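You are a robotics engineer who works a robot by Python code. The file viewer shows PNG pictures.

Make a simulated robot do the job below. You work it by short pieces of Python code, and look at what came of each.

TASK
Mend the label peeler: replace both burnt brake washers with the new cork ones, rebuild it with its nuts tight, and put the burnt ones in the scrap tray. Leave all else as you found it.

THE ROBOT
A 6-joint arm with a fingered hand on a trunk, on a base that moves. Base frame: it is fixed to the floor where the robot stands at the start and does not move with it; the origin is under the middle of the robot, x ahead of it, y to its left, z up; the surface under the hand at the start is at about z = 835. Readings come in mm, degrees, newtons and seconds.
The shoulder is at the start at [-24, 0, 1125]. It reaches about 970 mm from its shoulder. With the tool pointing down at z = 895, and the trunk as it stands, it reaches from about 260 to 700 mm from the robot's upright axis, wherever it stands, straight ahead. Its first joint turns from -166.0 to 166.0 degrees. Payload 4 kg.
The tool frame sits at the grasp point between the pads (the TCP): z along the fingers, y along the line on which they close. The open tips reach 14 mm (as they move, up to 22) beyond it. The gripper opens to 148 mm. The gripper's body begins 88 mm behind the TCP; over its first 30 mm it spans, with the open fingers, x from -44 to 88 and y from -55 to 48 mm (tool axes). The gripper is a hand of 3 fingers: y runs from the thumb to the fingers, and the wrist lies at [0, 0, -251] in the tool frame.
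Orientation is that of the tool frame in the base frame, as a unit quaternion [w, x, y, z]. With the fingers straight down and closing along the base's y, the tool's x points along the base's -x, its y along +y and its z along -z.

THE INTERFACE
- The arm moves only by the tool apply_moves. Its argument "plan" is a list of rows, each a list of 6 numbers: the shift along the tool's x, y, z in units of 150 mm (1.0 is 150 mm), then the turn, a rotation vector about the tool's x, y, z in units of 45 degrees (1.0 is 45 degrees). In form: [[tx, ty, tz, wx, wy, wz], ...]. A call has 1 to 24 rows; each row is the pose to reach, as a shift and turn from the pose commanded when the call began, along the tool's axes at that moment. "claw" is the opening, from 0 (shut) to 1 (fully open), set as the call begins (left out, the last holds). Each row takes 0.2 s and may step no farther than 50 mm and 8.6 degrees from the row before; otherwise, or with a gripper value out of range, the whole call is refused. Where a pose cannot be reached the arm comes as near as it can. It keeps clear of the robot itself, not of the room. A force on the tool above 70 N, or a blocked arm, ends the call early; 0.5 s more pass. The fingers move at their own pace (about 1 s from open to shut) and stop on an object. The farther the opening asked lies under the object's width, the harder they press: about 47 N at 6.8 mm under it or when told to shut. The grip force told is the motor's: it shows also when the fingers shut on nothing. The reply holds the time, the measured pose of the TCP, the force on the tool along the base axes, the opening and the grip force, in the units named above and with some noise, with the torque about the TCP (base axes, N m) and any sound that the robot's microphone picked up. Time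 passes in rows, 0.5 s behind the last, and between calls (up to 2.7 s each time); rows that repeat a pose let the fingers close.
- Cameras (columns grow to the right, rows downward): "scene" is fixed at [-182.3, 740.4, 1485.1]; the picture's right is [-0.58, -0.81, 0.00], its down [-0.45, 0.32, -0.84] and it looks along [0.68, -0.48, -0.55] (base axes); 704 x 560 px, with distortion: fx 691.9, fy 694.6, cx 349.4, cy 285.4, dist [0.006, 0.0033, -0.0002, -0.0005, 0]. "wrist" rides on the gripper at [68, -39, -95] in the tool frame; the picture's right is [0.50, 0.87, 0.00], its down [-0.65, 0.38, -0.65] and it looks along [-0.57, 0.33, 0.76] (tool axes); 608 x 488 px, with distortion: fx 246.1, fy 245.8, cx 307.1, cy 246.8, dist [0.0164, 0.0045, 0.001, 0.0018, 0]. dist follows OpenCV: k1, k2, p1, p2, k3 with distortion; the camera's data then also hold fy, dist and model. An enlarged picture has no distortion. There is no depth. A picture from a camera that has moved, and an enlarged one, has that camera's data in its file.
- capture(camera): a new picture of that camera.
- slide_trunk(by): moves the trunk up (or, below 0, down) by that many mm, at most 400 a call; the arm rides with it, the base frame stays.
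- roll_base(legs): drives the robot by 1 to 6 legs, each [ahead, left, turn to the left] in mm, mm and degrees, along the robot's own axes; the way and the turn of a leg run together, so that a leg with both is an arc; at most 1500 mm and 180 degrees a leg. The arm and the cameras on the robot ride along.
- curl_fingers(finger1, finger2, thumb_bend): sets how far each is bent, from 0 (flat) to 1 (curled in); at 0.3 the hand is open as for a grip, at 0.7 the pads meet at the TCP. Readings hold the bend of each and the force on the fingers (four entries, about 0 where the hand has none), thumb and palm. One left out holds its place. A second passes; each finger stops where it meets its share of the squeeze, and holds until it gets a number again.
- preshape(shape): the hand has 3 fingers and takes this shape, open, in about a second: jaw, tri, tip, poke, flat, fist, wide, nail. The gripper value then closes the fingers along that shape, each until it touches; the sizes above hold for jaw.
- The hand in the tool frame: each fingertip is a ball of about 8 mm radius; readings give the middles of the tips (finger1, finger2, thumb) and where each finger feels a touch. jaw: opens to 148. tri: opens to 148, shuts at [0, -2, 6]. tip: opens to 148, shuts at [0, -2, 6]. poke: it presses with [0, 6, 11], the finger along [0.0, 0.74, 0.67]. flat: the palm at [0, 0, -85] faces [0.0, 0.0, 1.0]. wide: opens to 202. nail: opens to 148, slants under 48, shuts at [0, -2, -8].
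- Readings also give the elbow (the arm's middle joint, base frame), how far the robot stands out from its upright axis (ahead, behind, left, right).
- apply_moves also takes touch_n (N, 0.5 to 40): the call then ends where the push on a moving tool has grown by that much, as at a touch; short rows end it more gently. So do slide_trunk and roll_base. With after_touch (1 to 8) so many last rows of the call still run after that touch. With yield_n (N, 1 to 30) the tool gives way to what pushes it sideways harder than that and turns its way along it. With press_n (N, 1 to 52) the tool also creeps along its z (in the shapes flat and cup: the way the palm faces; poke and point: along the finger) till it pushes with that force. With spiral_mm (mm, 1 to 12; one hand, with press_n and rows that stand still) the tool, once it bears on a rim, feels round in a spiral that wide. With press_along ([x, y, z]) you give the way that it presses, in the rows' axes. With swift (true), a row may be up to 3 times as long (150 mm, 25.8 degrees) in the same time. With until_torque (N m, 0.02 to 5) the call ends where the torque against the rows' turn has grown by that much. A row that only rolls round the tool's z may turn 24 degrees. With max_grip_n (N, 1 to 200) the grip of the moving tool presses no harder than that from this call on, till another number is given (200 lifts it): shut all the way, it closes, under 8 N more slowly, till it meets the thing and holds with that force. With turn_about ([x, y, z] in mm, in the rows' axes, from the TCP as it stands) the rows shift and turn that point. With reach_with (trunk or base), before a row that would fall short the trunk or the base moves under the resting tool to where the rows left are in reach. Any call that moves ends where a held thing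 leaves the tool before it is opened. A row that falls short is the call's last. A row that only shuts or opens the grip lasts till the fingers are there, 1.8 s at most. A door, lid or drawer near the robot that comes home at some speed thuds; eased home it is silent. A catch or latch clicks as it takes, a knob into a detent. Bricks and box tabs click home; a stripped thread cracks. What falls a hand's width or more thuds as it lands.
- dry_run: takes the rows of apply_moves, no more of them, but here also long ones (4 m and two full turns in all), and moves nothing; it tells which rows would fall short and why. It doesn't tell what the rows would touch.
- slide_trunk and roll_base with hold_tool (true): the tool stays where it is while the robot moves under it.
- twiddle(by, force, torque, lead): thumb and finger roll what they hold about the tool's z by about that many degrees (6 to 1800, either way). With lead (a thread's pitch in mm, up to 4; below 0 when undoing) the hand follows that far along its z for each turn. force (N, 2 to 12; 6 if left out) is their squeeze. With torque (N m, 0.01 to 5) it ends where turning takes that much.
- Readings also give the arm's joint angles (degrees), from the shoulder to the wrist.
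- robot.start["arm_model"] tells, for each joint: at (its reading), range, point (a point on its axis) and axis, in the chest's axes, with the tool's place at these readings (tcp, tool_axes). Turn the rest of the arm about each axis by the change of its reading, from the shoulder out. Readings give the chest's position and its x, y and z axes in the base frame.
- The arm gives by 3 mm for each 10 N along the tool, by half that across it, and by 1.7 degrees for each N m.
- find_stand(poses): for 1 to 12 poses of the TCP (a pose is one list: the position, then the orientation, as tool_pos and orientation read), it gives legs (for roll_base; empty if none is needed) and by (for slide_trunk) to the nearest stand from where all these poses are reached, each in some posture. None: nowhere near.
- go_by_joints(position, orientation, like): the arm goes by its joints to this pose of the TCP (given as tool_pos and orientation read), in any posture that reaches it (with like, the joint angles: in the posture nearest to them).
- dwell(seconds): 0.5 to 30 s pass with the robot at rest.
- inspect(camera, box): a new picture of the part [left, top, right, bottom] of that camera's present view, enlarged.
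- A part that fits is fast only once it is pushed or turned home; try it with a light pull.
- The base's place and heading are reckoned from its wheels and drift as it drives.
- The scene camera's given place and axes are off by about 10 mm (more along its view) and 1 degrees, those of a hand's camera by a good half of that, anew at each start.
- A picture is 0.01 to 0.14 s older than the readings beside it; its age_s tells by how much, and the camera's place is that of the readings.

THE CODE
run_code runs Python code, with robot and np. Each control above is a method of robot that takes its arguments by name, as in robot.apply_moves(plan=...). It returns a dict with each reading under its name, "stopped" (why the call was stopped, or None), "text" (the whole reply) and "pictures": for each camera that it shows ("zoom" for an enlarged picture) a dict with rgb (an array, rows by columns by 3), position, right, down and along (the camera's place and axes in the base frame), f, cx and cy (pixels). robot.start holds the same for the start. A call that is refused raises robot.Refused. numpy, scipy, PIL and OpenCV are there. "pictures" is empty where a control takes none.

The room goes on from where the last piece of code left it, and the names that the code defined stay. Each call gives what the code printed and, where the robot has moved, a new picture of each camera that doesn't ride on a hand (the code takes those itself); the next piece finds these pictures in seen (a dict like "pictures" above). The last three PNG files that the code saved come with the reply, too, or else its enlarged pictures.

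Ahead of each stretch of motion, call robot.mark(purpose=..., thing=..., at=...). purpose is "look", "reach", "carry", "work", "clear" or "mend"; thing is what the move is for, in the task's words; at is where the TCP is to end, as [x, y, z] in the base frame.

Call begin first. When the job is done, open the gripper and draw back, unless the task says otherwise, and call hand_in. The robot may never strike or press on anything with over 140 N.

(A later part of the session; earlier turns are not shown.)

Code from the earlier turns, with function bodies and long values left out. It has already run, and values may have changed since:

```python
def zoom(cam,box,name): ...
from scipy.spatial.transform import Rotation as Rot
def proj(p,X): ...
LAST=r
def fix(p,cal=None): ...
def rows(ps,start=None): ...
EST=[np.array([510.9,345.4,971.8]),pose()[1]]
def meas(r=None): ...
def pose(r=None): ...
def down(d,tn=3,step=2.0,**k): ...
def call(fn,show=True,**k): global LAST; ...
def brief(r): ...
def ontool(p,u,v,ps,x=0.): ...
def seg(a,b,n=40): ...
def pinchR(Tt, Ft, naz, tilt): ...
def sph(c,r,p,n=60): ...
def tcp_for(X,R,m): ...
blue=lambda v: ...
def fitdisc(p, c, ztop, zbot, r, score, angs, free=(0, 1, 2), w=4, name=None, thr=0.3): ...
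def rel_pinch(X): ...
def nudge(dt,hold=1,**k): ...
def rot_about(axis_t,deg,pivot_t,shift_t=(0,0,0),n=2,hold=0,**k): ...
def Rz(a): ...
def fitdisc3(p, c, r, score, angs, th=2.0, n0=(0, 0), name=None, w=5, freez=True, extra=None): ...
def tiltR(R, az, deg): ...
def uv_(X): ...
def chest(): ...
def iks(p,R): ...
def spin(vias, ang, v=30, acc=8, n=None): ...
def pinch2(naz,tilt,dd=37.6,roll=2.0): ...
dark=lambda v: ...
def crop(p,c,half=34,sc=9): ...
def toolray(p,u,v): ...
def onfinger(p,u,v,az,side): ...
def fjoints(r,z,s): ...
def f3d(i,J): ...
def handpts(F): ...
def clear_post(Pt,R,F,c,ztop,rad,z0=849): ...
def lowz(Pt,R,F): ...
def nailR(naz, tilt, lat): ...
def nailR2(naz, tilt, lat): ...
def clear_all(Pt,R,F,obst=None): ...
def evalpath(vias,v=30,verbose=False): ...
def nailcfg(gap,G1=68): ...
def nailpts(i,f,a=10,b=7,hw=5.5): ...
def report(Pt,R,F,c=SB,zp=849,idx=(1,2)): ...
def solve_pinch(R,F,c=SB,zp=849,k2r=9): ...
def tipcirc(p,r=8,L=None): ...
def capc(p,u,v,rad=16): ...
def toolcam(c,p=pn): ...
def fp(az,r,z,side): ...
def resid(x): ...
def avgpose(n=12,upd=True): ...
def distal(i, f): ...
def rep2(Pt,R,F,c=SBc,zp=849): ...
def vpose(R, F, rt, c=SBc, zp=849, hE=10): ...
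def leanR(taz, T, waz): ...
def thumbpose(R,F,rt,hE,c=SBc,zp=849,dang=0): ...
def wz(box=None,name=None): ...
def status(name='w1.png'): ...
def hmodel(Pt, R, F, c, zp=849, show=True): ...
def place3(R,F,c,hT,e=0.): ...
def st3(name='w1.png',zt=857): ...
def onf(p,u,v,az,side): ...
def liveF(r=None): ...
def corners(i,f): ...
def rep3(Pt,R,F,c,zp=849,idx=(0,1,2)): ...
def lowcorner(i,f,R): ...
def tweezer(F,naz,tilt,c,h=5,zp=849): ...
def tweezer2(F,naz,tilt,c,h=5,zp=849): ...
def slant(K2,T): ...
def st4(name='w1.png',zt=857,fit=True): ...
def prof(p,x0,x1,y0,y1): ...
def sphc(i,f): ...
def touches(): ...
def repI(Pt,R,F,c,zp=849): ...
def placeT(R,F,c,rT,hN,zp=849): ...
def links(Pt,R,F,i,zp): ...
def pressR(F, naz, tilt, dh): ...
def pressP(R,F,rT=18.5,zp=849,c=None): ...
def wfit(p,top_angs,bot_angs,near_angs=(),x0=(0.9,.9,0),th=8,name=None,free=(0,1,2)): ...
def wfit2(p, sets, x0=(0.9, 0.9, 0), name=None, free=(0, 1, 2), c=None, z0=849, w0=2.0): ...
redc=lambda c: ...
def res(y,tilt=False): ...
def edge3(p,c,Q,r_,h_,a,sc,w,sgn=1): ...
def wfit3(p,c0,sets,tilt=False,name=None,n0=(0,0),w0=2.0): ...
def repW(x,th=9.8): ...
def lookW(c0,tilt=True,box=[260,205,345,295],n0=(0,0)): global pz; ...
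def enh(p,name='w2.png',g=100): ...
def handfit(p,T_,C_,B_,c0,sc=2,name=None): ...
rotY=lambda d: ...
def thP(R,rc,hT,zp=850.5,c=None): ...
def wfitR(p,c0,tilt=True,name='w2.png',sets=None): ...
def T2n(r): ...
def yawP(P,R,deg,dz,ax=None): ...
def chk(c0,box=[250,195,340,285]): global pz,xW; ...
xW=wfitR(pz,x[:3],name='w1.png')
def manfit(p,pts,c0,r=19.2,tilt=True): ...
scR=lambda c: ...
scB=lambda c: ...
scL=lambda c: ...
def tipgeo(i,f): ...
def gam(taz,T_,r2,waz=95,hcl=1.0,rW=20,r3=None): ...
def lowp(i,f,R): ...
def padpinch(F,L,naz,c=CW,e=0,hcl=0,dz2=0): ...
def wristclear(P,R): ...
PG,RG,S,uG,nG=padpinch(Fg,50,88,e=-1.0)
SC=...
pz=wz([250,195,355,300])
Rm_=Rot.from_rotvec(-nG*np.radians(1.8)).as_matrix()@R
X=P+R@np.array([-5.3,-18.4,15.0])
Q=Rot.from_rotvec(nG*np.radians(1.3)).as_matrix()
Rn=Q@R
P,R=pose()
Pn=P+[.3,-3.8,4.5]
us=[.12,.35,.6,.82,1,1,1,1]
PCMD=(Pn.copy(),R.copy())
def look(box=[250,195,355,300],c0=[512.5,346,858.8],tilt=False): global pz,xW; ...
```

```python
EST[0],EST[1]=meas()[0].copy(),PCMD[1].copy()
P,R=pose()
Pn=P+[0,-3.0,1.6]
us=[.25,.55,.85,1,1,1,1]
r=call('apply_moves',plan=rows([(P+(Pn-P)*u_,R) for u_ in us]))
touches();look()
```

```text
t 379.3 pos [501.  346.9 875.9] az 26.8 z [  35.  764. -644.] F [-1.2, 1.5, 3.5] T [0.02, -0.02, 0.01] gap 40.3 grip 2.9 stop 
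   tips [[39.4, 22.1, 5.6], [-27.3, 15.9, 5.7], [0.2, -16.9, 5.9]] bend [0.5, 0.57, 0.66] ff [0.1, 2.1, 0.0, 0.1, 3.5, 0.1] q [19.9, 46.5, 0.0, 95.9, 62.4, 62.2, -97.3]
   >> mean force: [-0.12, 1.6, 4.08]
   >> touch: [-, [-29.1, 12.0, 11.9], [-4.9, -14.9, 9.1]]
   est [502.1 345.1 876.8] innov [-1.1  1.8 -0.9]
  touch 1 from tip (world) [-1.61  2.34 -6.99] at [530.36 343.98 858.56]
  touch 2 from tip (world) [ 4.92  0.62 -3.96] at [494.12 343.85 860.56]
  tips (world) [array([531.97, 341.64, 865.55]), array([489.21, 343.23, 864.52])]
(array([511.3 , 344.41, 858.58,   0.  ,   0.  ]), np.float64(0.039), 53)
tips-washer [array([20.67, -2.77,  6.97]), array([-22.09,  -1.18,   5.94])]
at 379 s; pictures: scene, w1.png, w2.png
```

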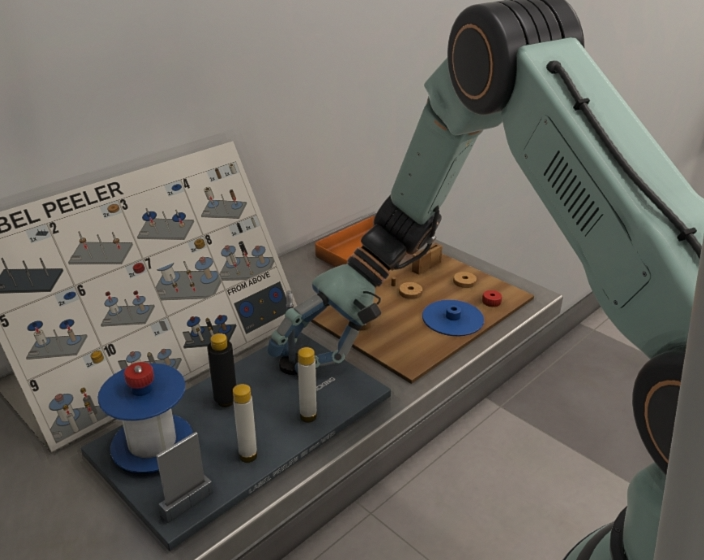

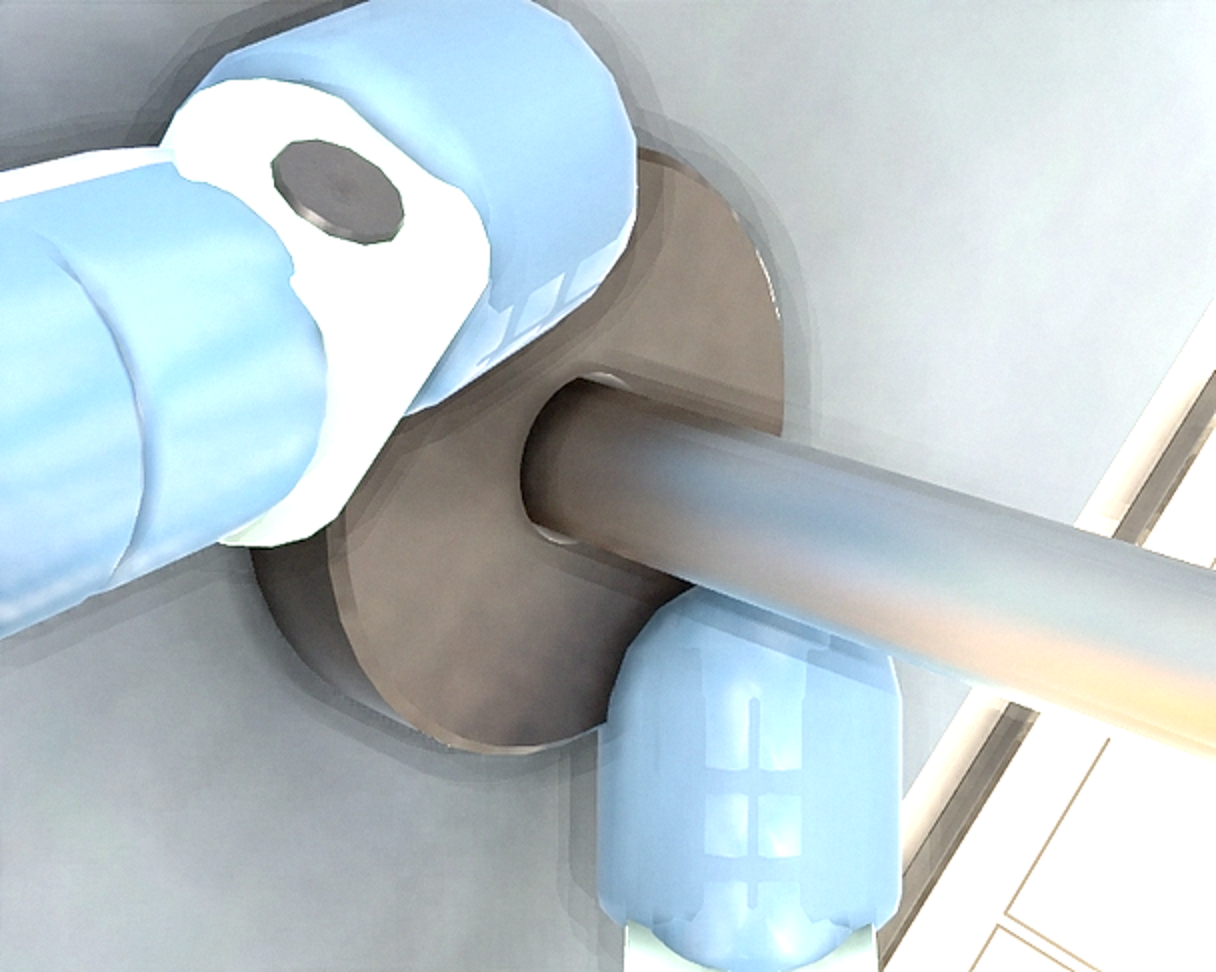

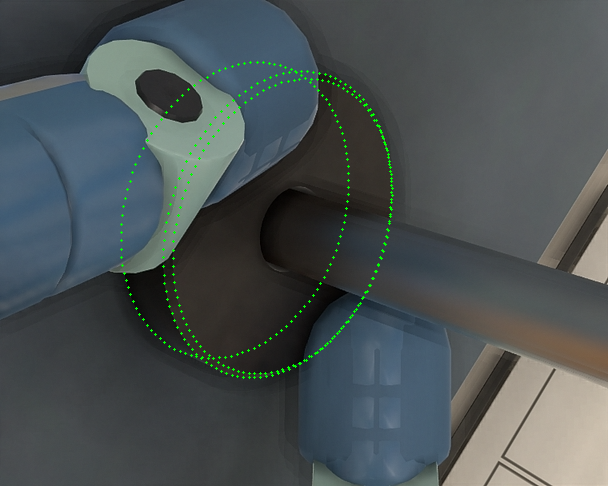

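```python
P,R=pose()
Pn=P+[0,.4,1.6]
r=call('apply_moves',plan=rows([(P+(Pn-P)*u_,R) for u_ in (.5,1,1,1,1)]))
touches();look(c0=[511.5,345,858.8])
```

```text
t 380.4 pos [501.5 345.9 877. ] az 26.8 z [  35.  764. -644.] F [0.4, 1.0, 1.8] T [-0.02, -0.01, 0.0] gap 40.7 grip 1.6 stop 
   tips [[39.4, 22.1, 5.6], [-27.3, 15.9, 5.7], [-0.4, -17.1, 7.7]] bend [0.5, 0.57, 0.66] ff [0.0, 1.6, 0.0, 0.0, 1.7, 0.0] q [19.9, 46.3, 0.0, 96.0, 62.4, 62.2, -97.2]
   >> mean force: [0.33, 0.51, 1.55]
   >> touch: [-, [-29.3, 11.4, 14.4], [-4.8, -15.2, 10.1]]
   est [501.68 345.78 877.42] innov [-0.6  0.4 -1.4]
  touch 1 from tip (world) [-1.87  3.9  -9.02] at [529.66 346.2  857.11]
  touch 2 from tip (world) [ 4.36  0.32 -3.11] at [493.41 345.17 860.47]
  tips (world) [array([531.53, 342.31, 866.12]), array([489.06, 344.85, 863.57])]
(array([510.47, 345.11, 858.28,   0.  ,   0.  ]), np.float64(0.04), 53)
tips-washer [array([21.06, -2.8 ,  7.84]), array([-21.41,  -0.26,   5.29])]
at 380 s; pictures: scene, w1.png, w2.png
```

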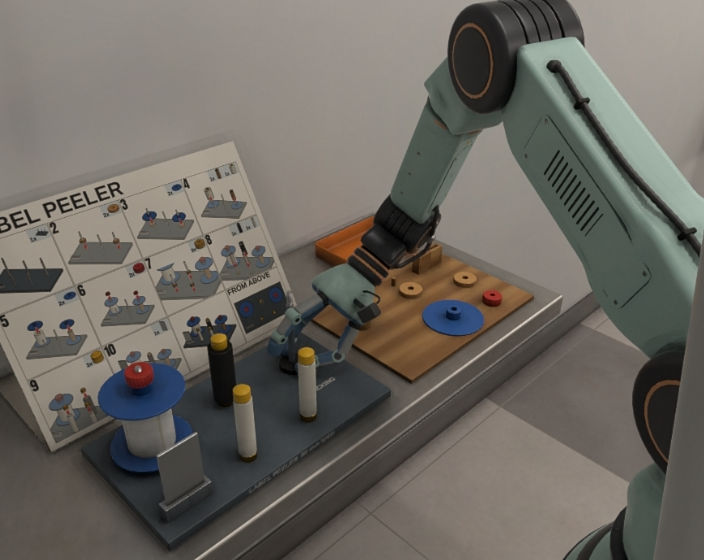

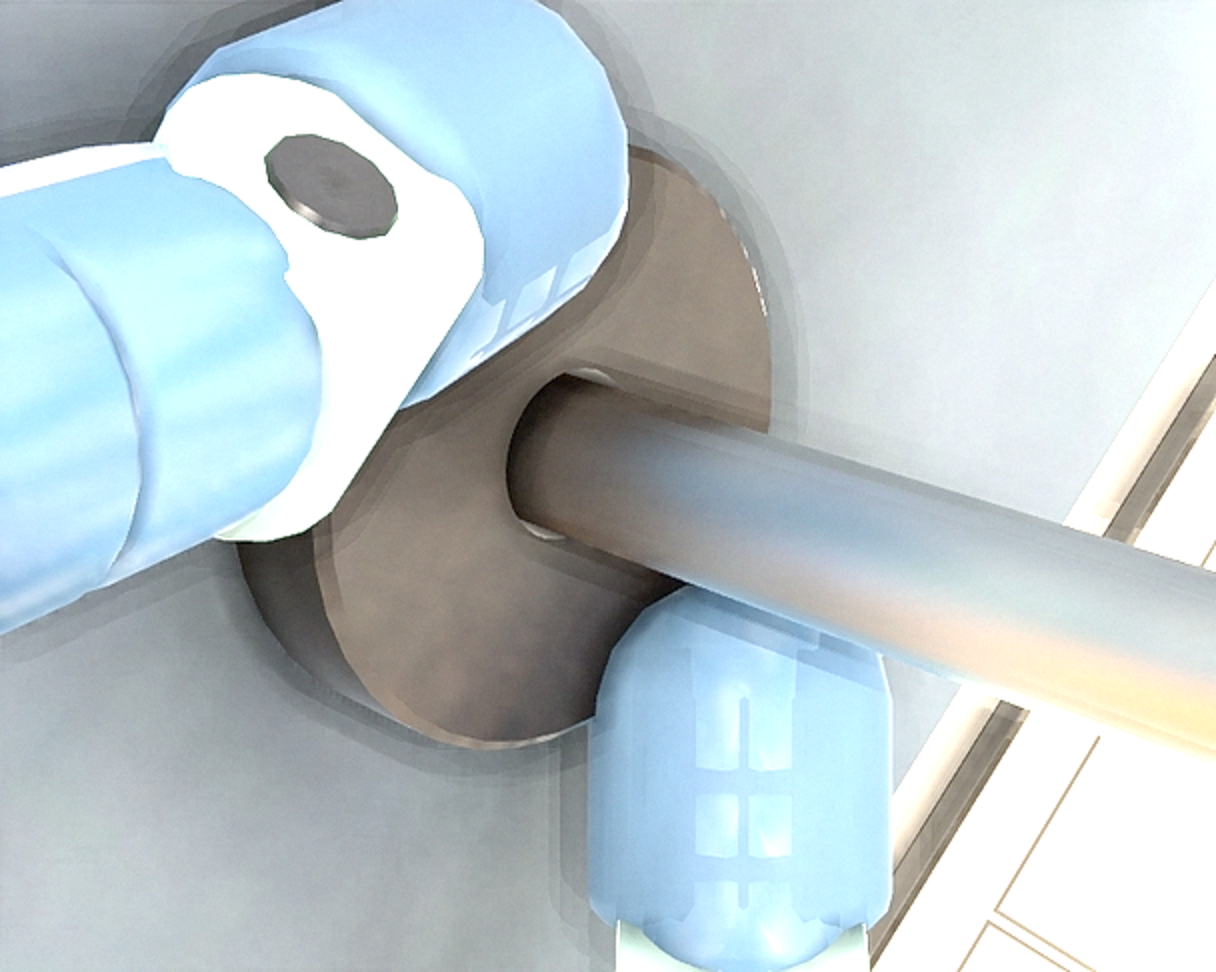

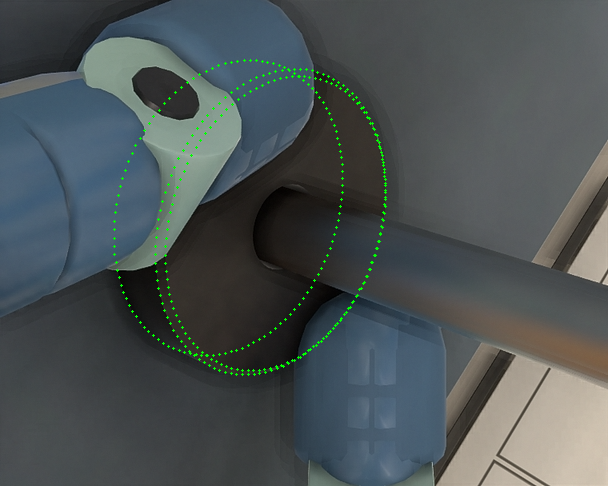

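```python
kt=onf(pz,331/2,186/2,270,11.3);print('thumb K2',kt,slant(kt,(17.1,7.2)))
P,R=pose()
X=P+R@np.array([-29.3,11.4,14.4])
def tipped(P,R,X,deg):
    Q=Rot.from_rotvec(nG*np.radians(deg)).as_matrix();return X+Q@(P-X),Q@R
ps=[tipped(P,R,X,d) for d in (1.3,2.6,2.6,2.6,2.6)]
print(ps[-1][0]+ps[-1][1]@[0,-17,7]-(P+R@[0,-17,7]))
r=call('apply_moves',plan=rows(ps))
touches();look(c0=[511.,345,858.8])
```

```text
thumb K2 [ 28.54 -14.36] (np.float64(27.962294682899845), np.float64(24.406405405243685))
[ 0.37 -0.01  1.84]
t 381.6 pos [503.7 346.5 879.3] az 26.5 z [   9.  761. -649.] F [1.0, 0.9, 0.6] T [-0.03, -0.05, 0.0] gap 40.3 grip 0.2 stop stopped in row 4: the held thing left the tool; the commanded pose is now the measured one
   tips [[39.4, 22.1, 5.6], [-26.7, 14.9, 6.0], [0.0, -17.3, 5.7]] bend [0.5, 0.57, 0.65] ff [0.0, 1.1, 0.0, 0.1, 0.0, 0.1] q [19.7, 46.7, 0.0, 94.3, 60.4, 63.3, -93.4]
   >> mean force: [0.78, -0.85, -0.06]
   >> touch: [-, [-29.3, 10.5, 14.4], -]
   est [503.7 346.5 879.3] innov None
  touch 1 from tip (world) [-1.79  3.31 -9.08] at [530.13 346.46 857.45]
  tips (world) [array([531.92, 343.15, 866.53]), array([490.11, 344.02, 867.43])]
(array([511.22, 346.85, 858.91,   0.  ,   0.  ]), np.float64(0.036), 53)
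tips-washer [array([20.7 , -3.7 ,  7.62]), array([-21.11,  -2.83,   8.52])]
at 382 s; pictures: scene, w1.png, w2.png
```

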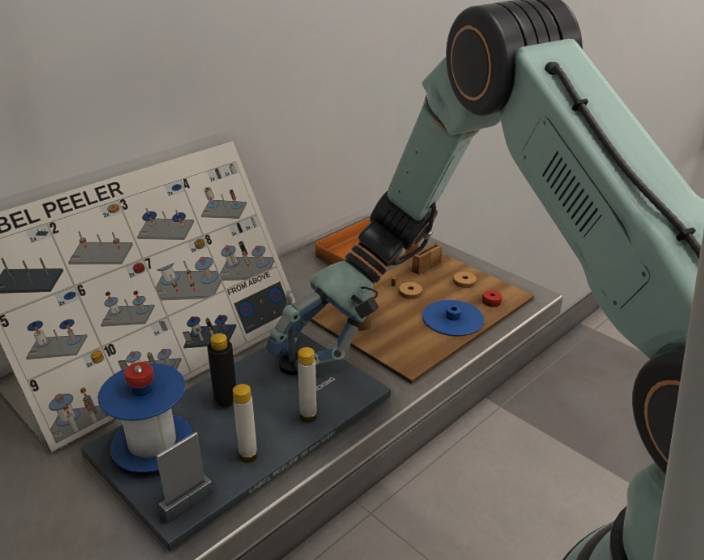

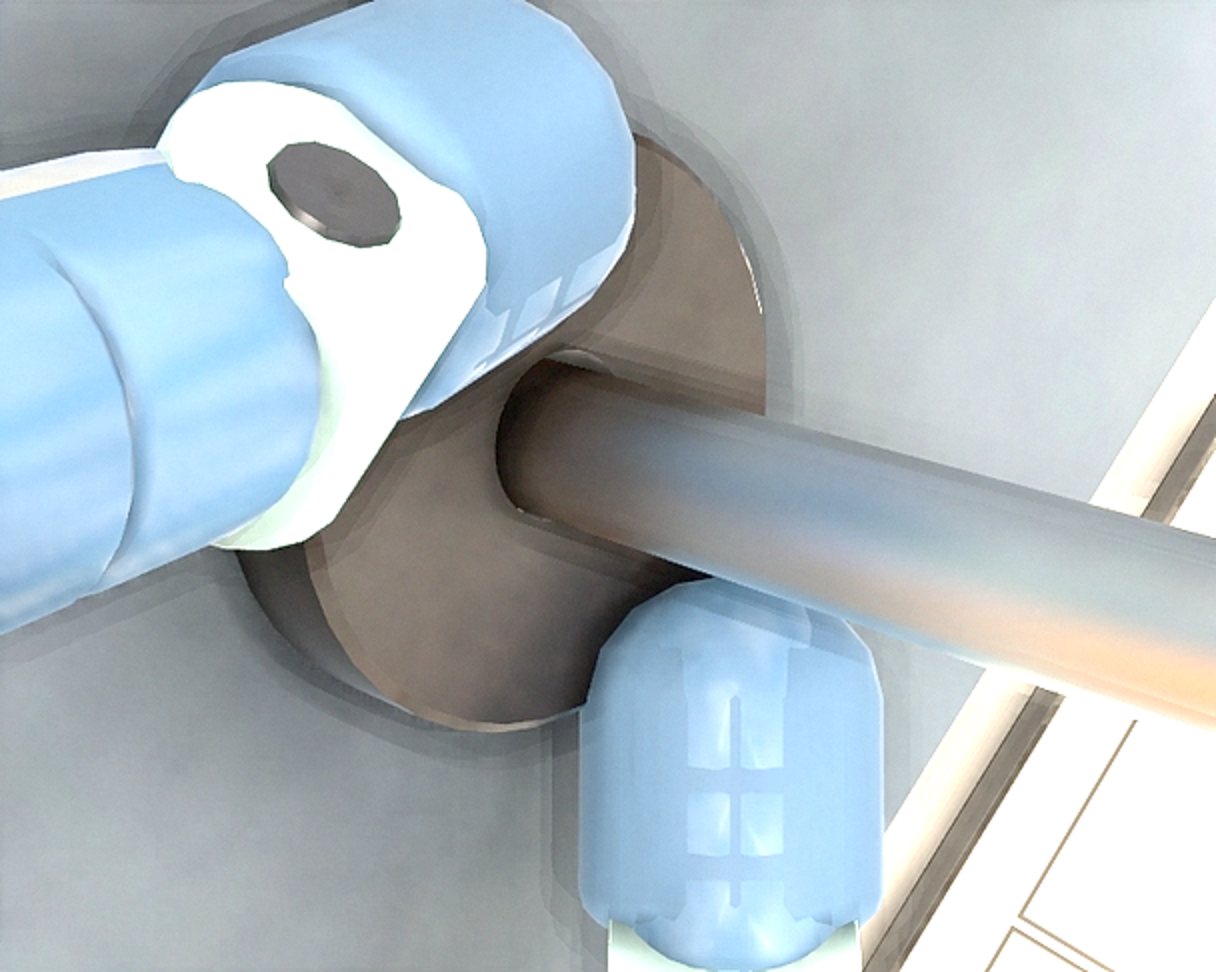

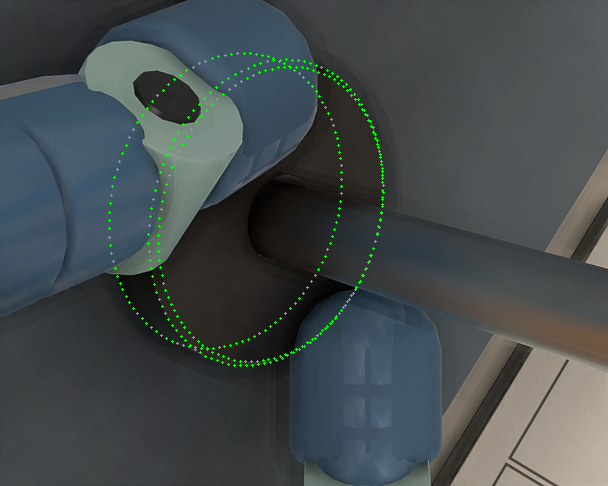

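```python
r=call('curl_fingers',finger2=0.592,thumb_bend=0.672)
touches();look(c0=[511.,346,858.8])
```

```text
t 382.6 pos [502.5 345.1 880.6] az 26.5 z [   7.  761. -649.] F [-1.0, 0.6, 2.2] T [0.01, -0.05, -0.02] gap 38.3 grip 5.5 stop 
   tips [[39.4, 22.1, 5.6], [-27.6, 17.6, 8.6], [-0.3, -13.5, 5.9]] bend [0.5, 0.57, 0.66] ff [0.1, 5.3, 0.1, 0.0, 6.0, 0.1] q [19.7, 46.7, 0.0, 94.4, 60.4, 63.3, -93.4]
   >> mean force: [0.19, -0.42, 0.58]
   >> touch: [-, [-29.4, 13.7, 16.0], [-5.4, -15.1, 15.5]]
   est [502.86 345.52 880.21] innov [-1.2 -1.4  1.3]
  touch 1 from tip (world) [-1.91  3.16 -7.72] at [531.87 347.93 858.75]
  touch 2 from tip (world) [  1.95   4.04 -10.03] at [494.4  348.58 859.8 ]
  tips (world) [array([533.78, 344.76, 866.46]), array([492.45, 344.53, 869.83])]
(array([512.1 , 346.95, 859.91,   0.  ,   0.  ]), np.float64(0.088), 53)
tips-washer [array([21.68, -2.18,  6.55]), array([-19.65,  -2.41,   9.92])]
at 383 s; pictures: scene, w1.png, w2.png
```

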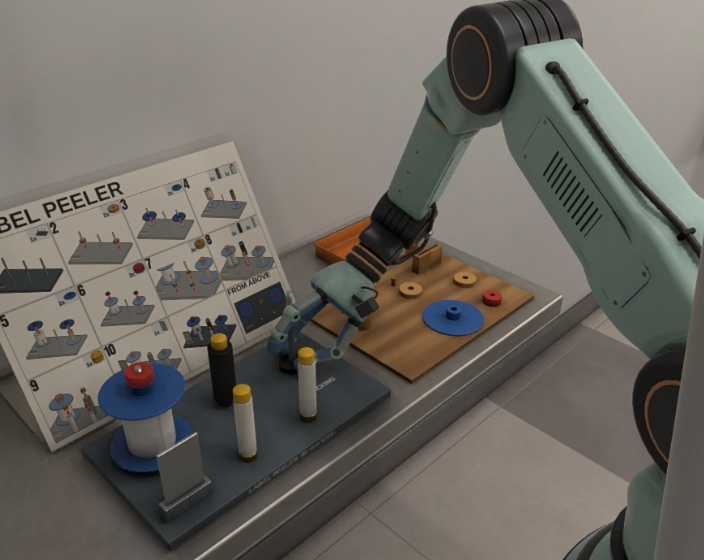

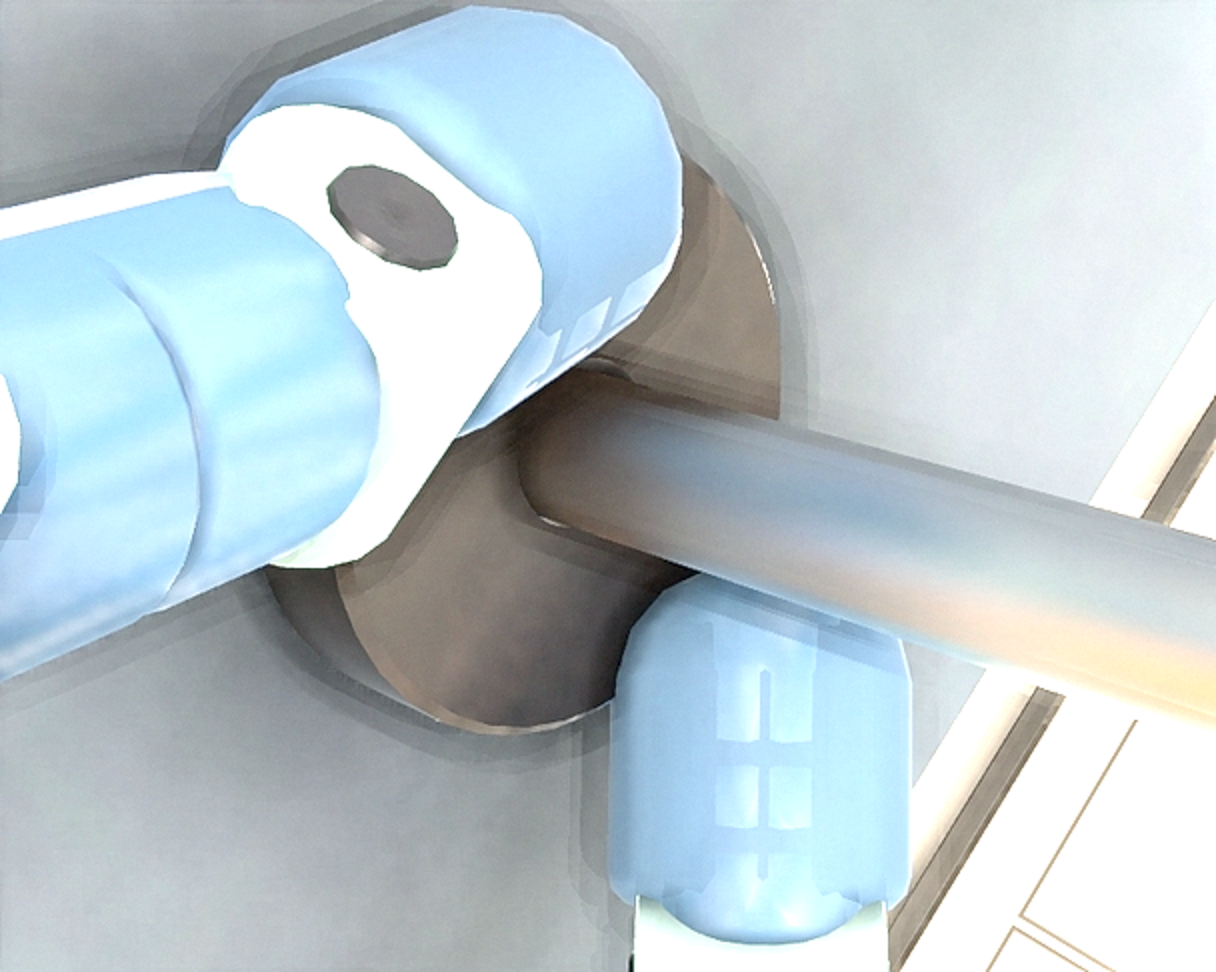

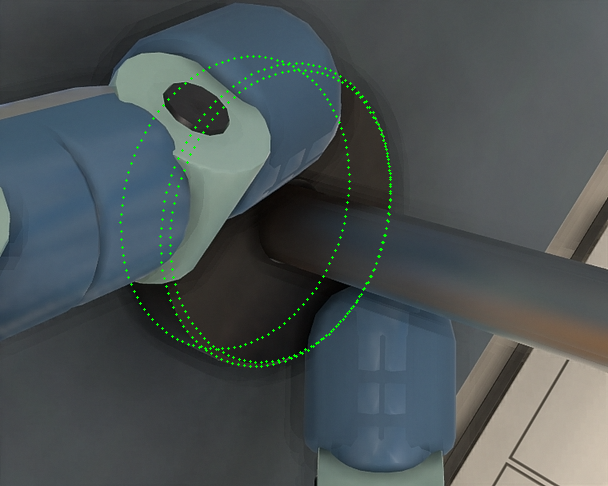

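```python
pzB=pz
P,R=pose()
robot.mark(purpose='work',thing='burnt washer',at=[float(v) for v in P+[0,0,5]])
r=call('apply_moves',plan=rows([(P+[0,0,d],R) for d in (1,2.5,4,5,5,5)]))
touches();look(c0=[512.,347,862],tilt=True)
```

```text
t 383.9 pos [502.3 345.8 884.1] az 26.5 z [   6.  761. -648.] F [-1.6, 2.0, -0.7] T [0.04, 0.01, 0.02] gap 37.7 grip 5.3 stop 
   tips [[39.4, 22.1, 5.6], [-30.6, 14.6, 8.3], [-0.2, -13.4, 4.9]] bend [0.5, 0.56, 0.66] ff [0.0, 4.6, 0.1, 0.1, 5.7, 0.0] q [19.7, 46.2, 0.0, 94.4, 60.1, 63.6, -92.9]
   >> mean force: [-1.49, 1.6, -1.2]
   >> touch: [-, [-32.6, 9.5, 16.6], [-5.0, -14.9, 14.1]]
   est [502.86 345.52 885.21] innov [-0.56  0.28 -1.11]
  touch 1 from tip (world) [-2.72  3.27 -8.99] at [530.53 345.08 859.46]
  touch 2 from tip (world) [ 1.84  3.93 -9.54] at [494.3  347.8  866.04]
  tips (world) [array([533.25, 341.81, 868.45]), array([492.45, 343.86, 875.59])]
(array([509.24, 343.54, 866.84,  -0.68,   7.49]), np.float64(0.085), 53)
tips-washer [array([24.02, -1.74,  1.62]), array([-16.78,   0.32,   8.75])]
at 384 s; pictures: scene, w1.png, w2.png
```

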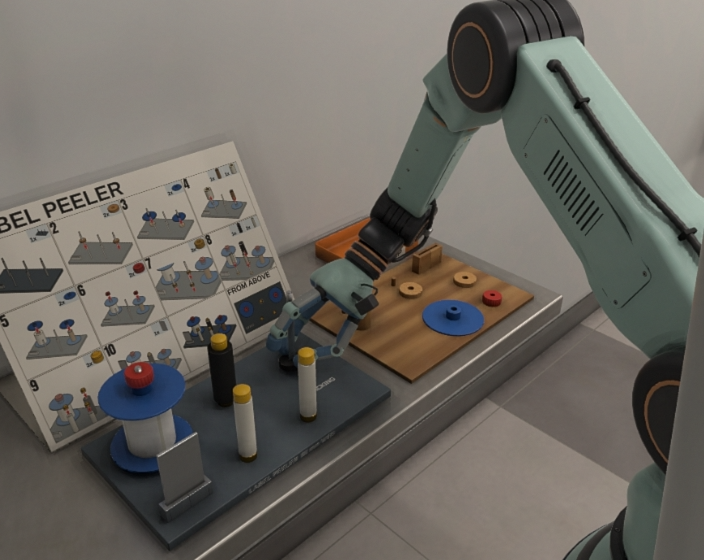

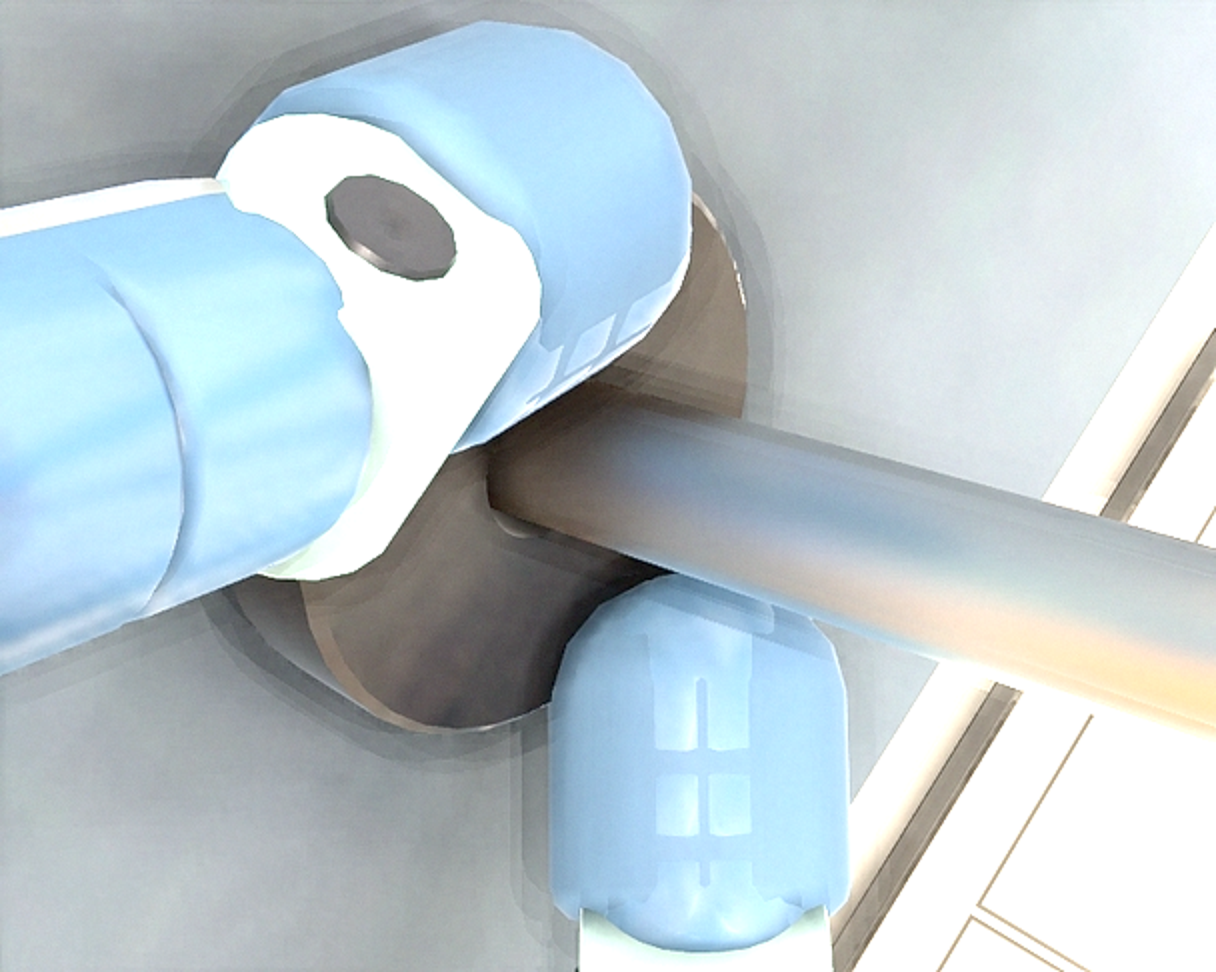

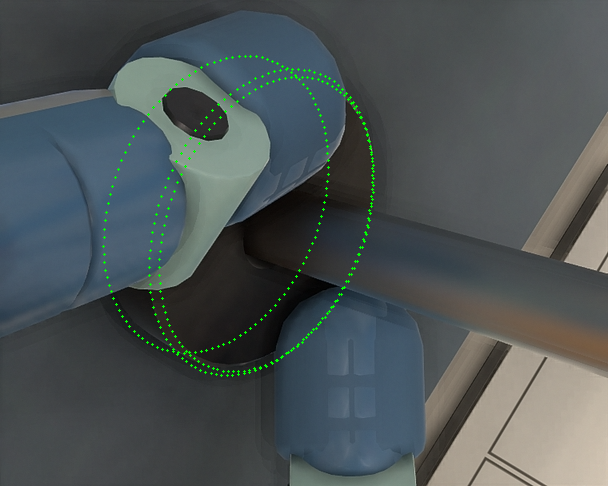

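```python
P,R=pose()
X=P+R@(np.array([-32.6,9.5,16.6])+[-5.0,-14.9,14.1])/2;print(X)
ps=[]
for u_ in (.2,.5,.8,1,1,1,1):
    p_,R_=tipped(P,R,X,-5.5*u_);ps.append((p_+u_*np.array([-.7,.8,1.0]),R_))
r=call('apply_moves',plan=rows(ps))
touches();look(c0=[511.,346,865],tilt=True)
```

```text
[512.41 346.44 862.75]
t 385.4 pos [500.1 347.2 883.8] az 28.2 z [  69.  759. -647.] F [0.3, -0.1, 0.0] T [0.0, -0.02, -0.04] gap 37.0 grip 5.1 stop 
   tips [[39.4, 22.1, 5.6], [-30.7, 14.2, 7.8], [-0.1, -12.1, 4.8]] bend [0.5, 0.56, 0.66] ff [0.0, 5.3, 0.0, 0.0, 4.9, 0.0] q [20.0, 44.6, 0.0, 98.7, 64.7, 60.5, -101.5]
   >> mean force: [0.06, -0.26, -0.09]
   >> touch: [-, [-34.4, 9.1, 17.1], [-5.6, -13.1, 13.9]]
   est [500.09 346.96 884.22] innov [ 0.05  0.81 -1.39]
  touch 1 from tip (world) [ -0.64   3.13 -10.77] at [531.04 345.77 859.75]
  touch 2 from tip (world) [ 3.58  3.67 -9.37] at [495.12 349.43 865.1 ]
  tips (world) [array([531.69, 342.64, 870.52]), array([491.54, 345.76, 874.47])]
(array([508.09, 344.19, 868.82,   0.82,  -0.49]), np.float64(0.097), 53)
tips-washer [array([23.6 , -1.55,  1.69]), array([-16.55,   1.56,   5.65])]
at 385 s; pictures: scene, w1.png, w2.png
```

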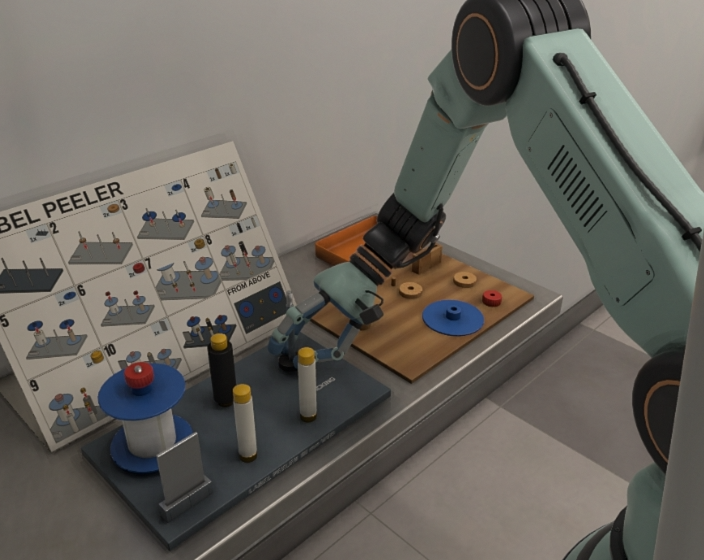

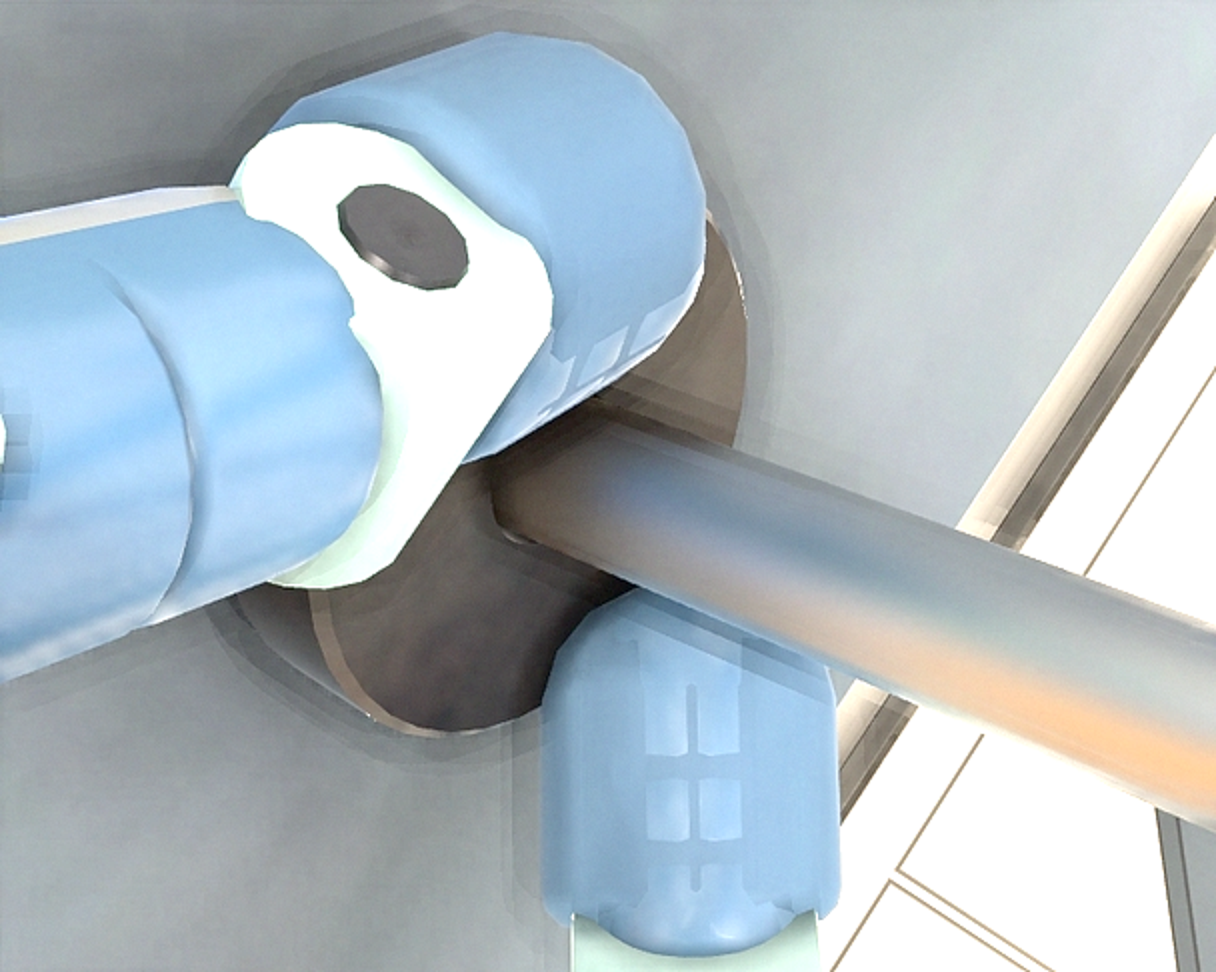

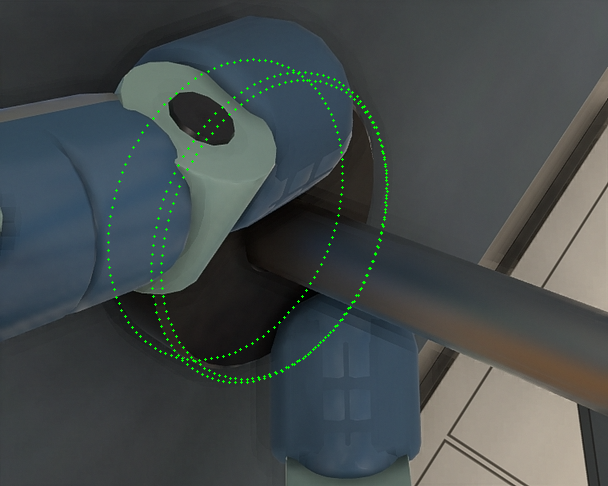

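```python
T_=[(328,590),(333,630),(350,675),(380,710),(470,733),(510,724),(540,710),(735,260),(746,320),(745,380),(733,445)]
C_=[(310,595),(318,640),(340,688)];B_=[(240,595),(255,625),(280,655)]
x=handfit(pz,T_,C_,B_,[512,346,864],name='w2.png')
SD=[(np.arange(-108,-80,2),20,-.85,scR,1,0),(np.arange(-100,-80,2),19.2,0,scR,-1,0),(np.arange(48,112,3),19.2,0,scB,-1,0),(np.arange(-52,-28,3),19.2,0,scB,-1,0)]
print(wfit3(pz,x[:3],SD,tilt=True,n0=x[3:],w0=.5,name='w1.png'))
u=np.ravel(proj(fix(seen['scene']),np.array([511,346,860])));s1=zoom('scene',[int(u[0]-55),int(u[1]-50),int(u[0]+62),int(u[1]+43)],'s1.png')
```

```text
[512.41 346.32 863.61   2.31   6.51] 0.116
(array([512.52, 346.5 , 863.27,   2.46,   6.32]), np.float64(0.029), 54)
at 385 s; pictures: w2.png, w1.png, s1.png
```

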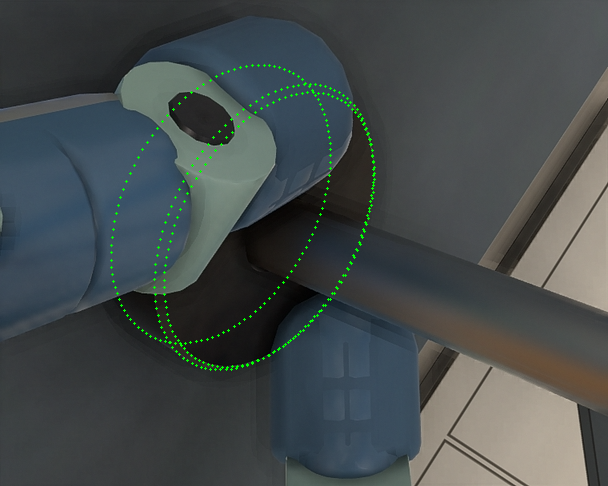

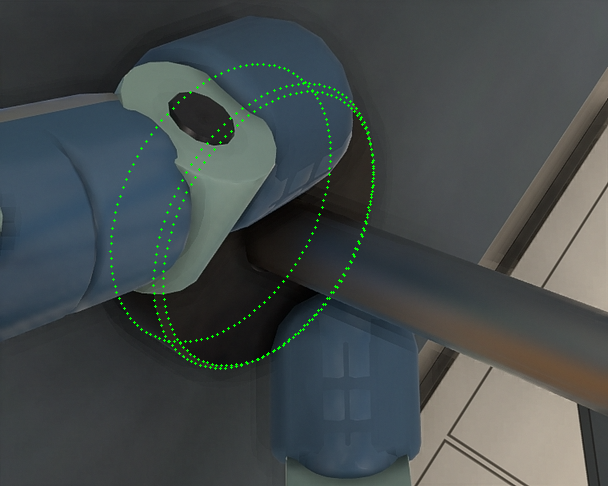

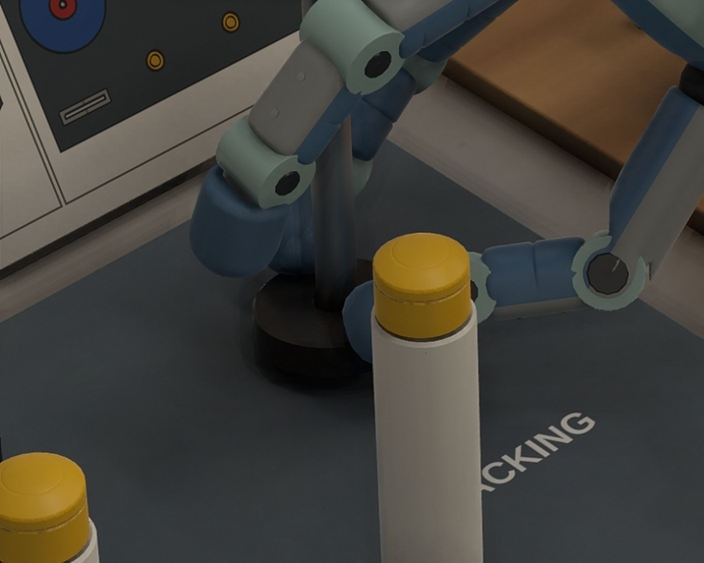

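```python
P,R=pose()
X=np.array([512.0,346.5,859.0])
ps=[]
for u_,d in ((.25,0),(.6,.3),(.9,1),(1,2.5),(1,4.5),(1,6),(1,6),(1,6)):
    p_,R_=tipped(P,R,X,-4.5*u_);ps.append((p_+np.array([0,0,d]),R_))
r=call('apply_moves',plan=rows(ps))
def look2(c0,box=[250,195,355,300],n0=(2,4)):
    global pz,xW
    pz=wz(box);enh(pz,'w1.png');o=[]
    for d in [(0,0,0),(1.2,0,0),(-1.2,0,0),(0,1.2,0),(0,-1.2,0),(0,0,1.5),(0,0,-1.5),(0,0,-3)]:
      for n_ in (n0,(0,0),(2,6),(0,-4)):
        try: o.append(wfit3(pz,np.array(c0)+d,SD,tilt=True,n0=n_,w0=1.2))
        except Exception as e: pass
    x=min(o,key=lambda v:v[1]);x=wfit3(pz,x[0][:3],SD,tilt=True,n0=x[0][3:],w0=.5,name='w2.png');print(x);xW=x[0]
    P,R=pose();n=Rot.from_rotvec(np.radians([xW[3],xW[4],0])).as_matrix()[:,2]
    print('tips h',[round(float((P+R@np.array(t)-xW[:3])@n),1) for t in LAST['fingertips'][1:]],'touch h',[round(float((P+R@np.array(t)-xW[:3])@n),1) for t in (LAST.get('touch') or []) if t is not None])
touches();look2([512.3,346.5,869])
```

```text
t 387.1 pos [497.6 347.5 889.2] az 29.6 z [ 120.  759. -640.] F [0.8, -0.8, 0.2] T [0.01, -0.01, 0.01] gap 37.1 grip 4.6 stop 
   tips [[39.4, 22.1, 5.6], [-30.7, 14.2, 7.8], [-0.1, -12.1, 4.8]] bend [0.5, 0.56, 0.66] ff [0.0, 5.3, 0.0, 0.0, 5.0, 0.0] q [20.3, 42.9, 0.0, 102.1, 68.5, 58.9, -108.4]
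   >> mean force: [-0.19, 0.14, 0.1]
   >> touch: [-, [-34.1, 8.9, 17.0], [-5.1, -12.8, 12.6]]
   est [497.93 347.22 889.2 ] innov [-0.55  0.47 -0.01]
  touch 1 from tip (world) [ -0.17   3.11 -10.7 ] at [530.32 345.99 867.3 ]
  touch 2 from tip (world) [ 3.99  3.05 -7.82] at [494.16 349.05 871.01]
  tips (world) [array([530.49, 342.87, 878.  ]), array([490.16, 346.  , 878.82])]
(array([512.11, 346.79, 869.5 ,   3.47,   2.52]), np.float64(0.022), 54)
tips h [9.5, 8.4] touch h [-1.3, 0.6]
at 387 s; pictures: scene, w1.png, w2.png
```

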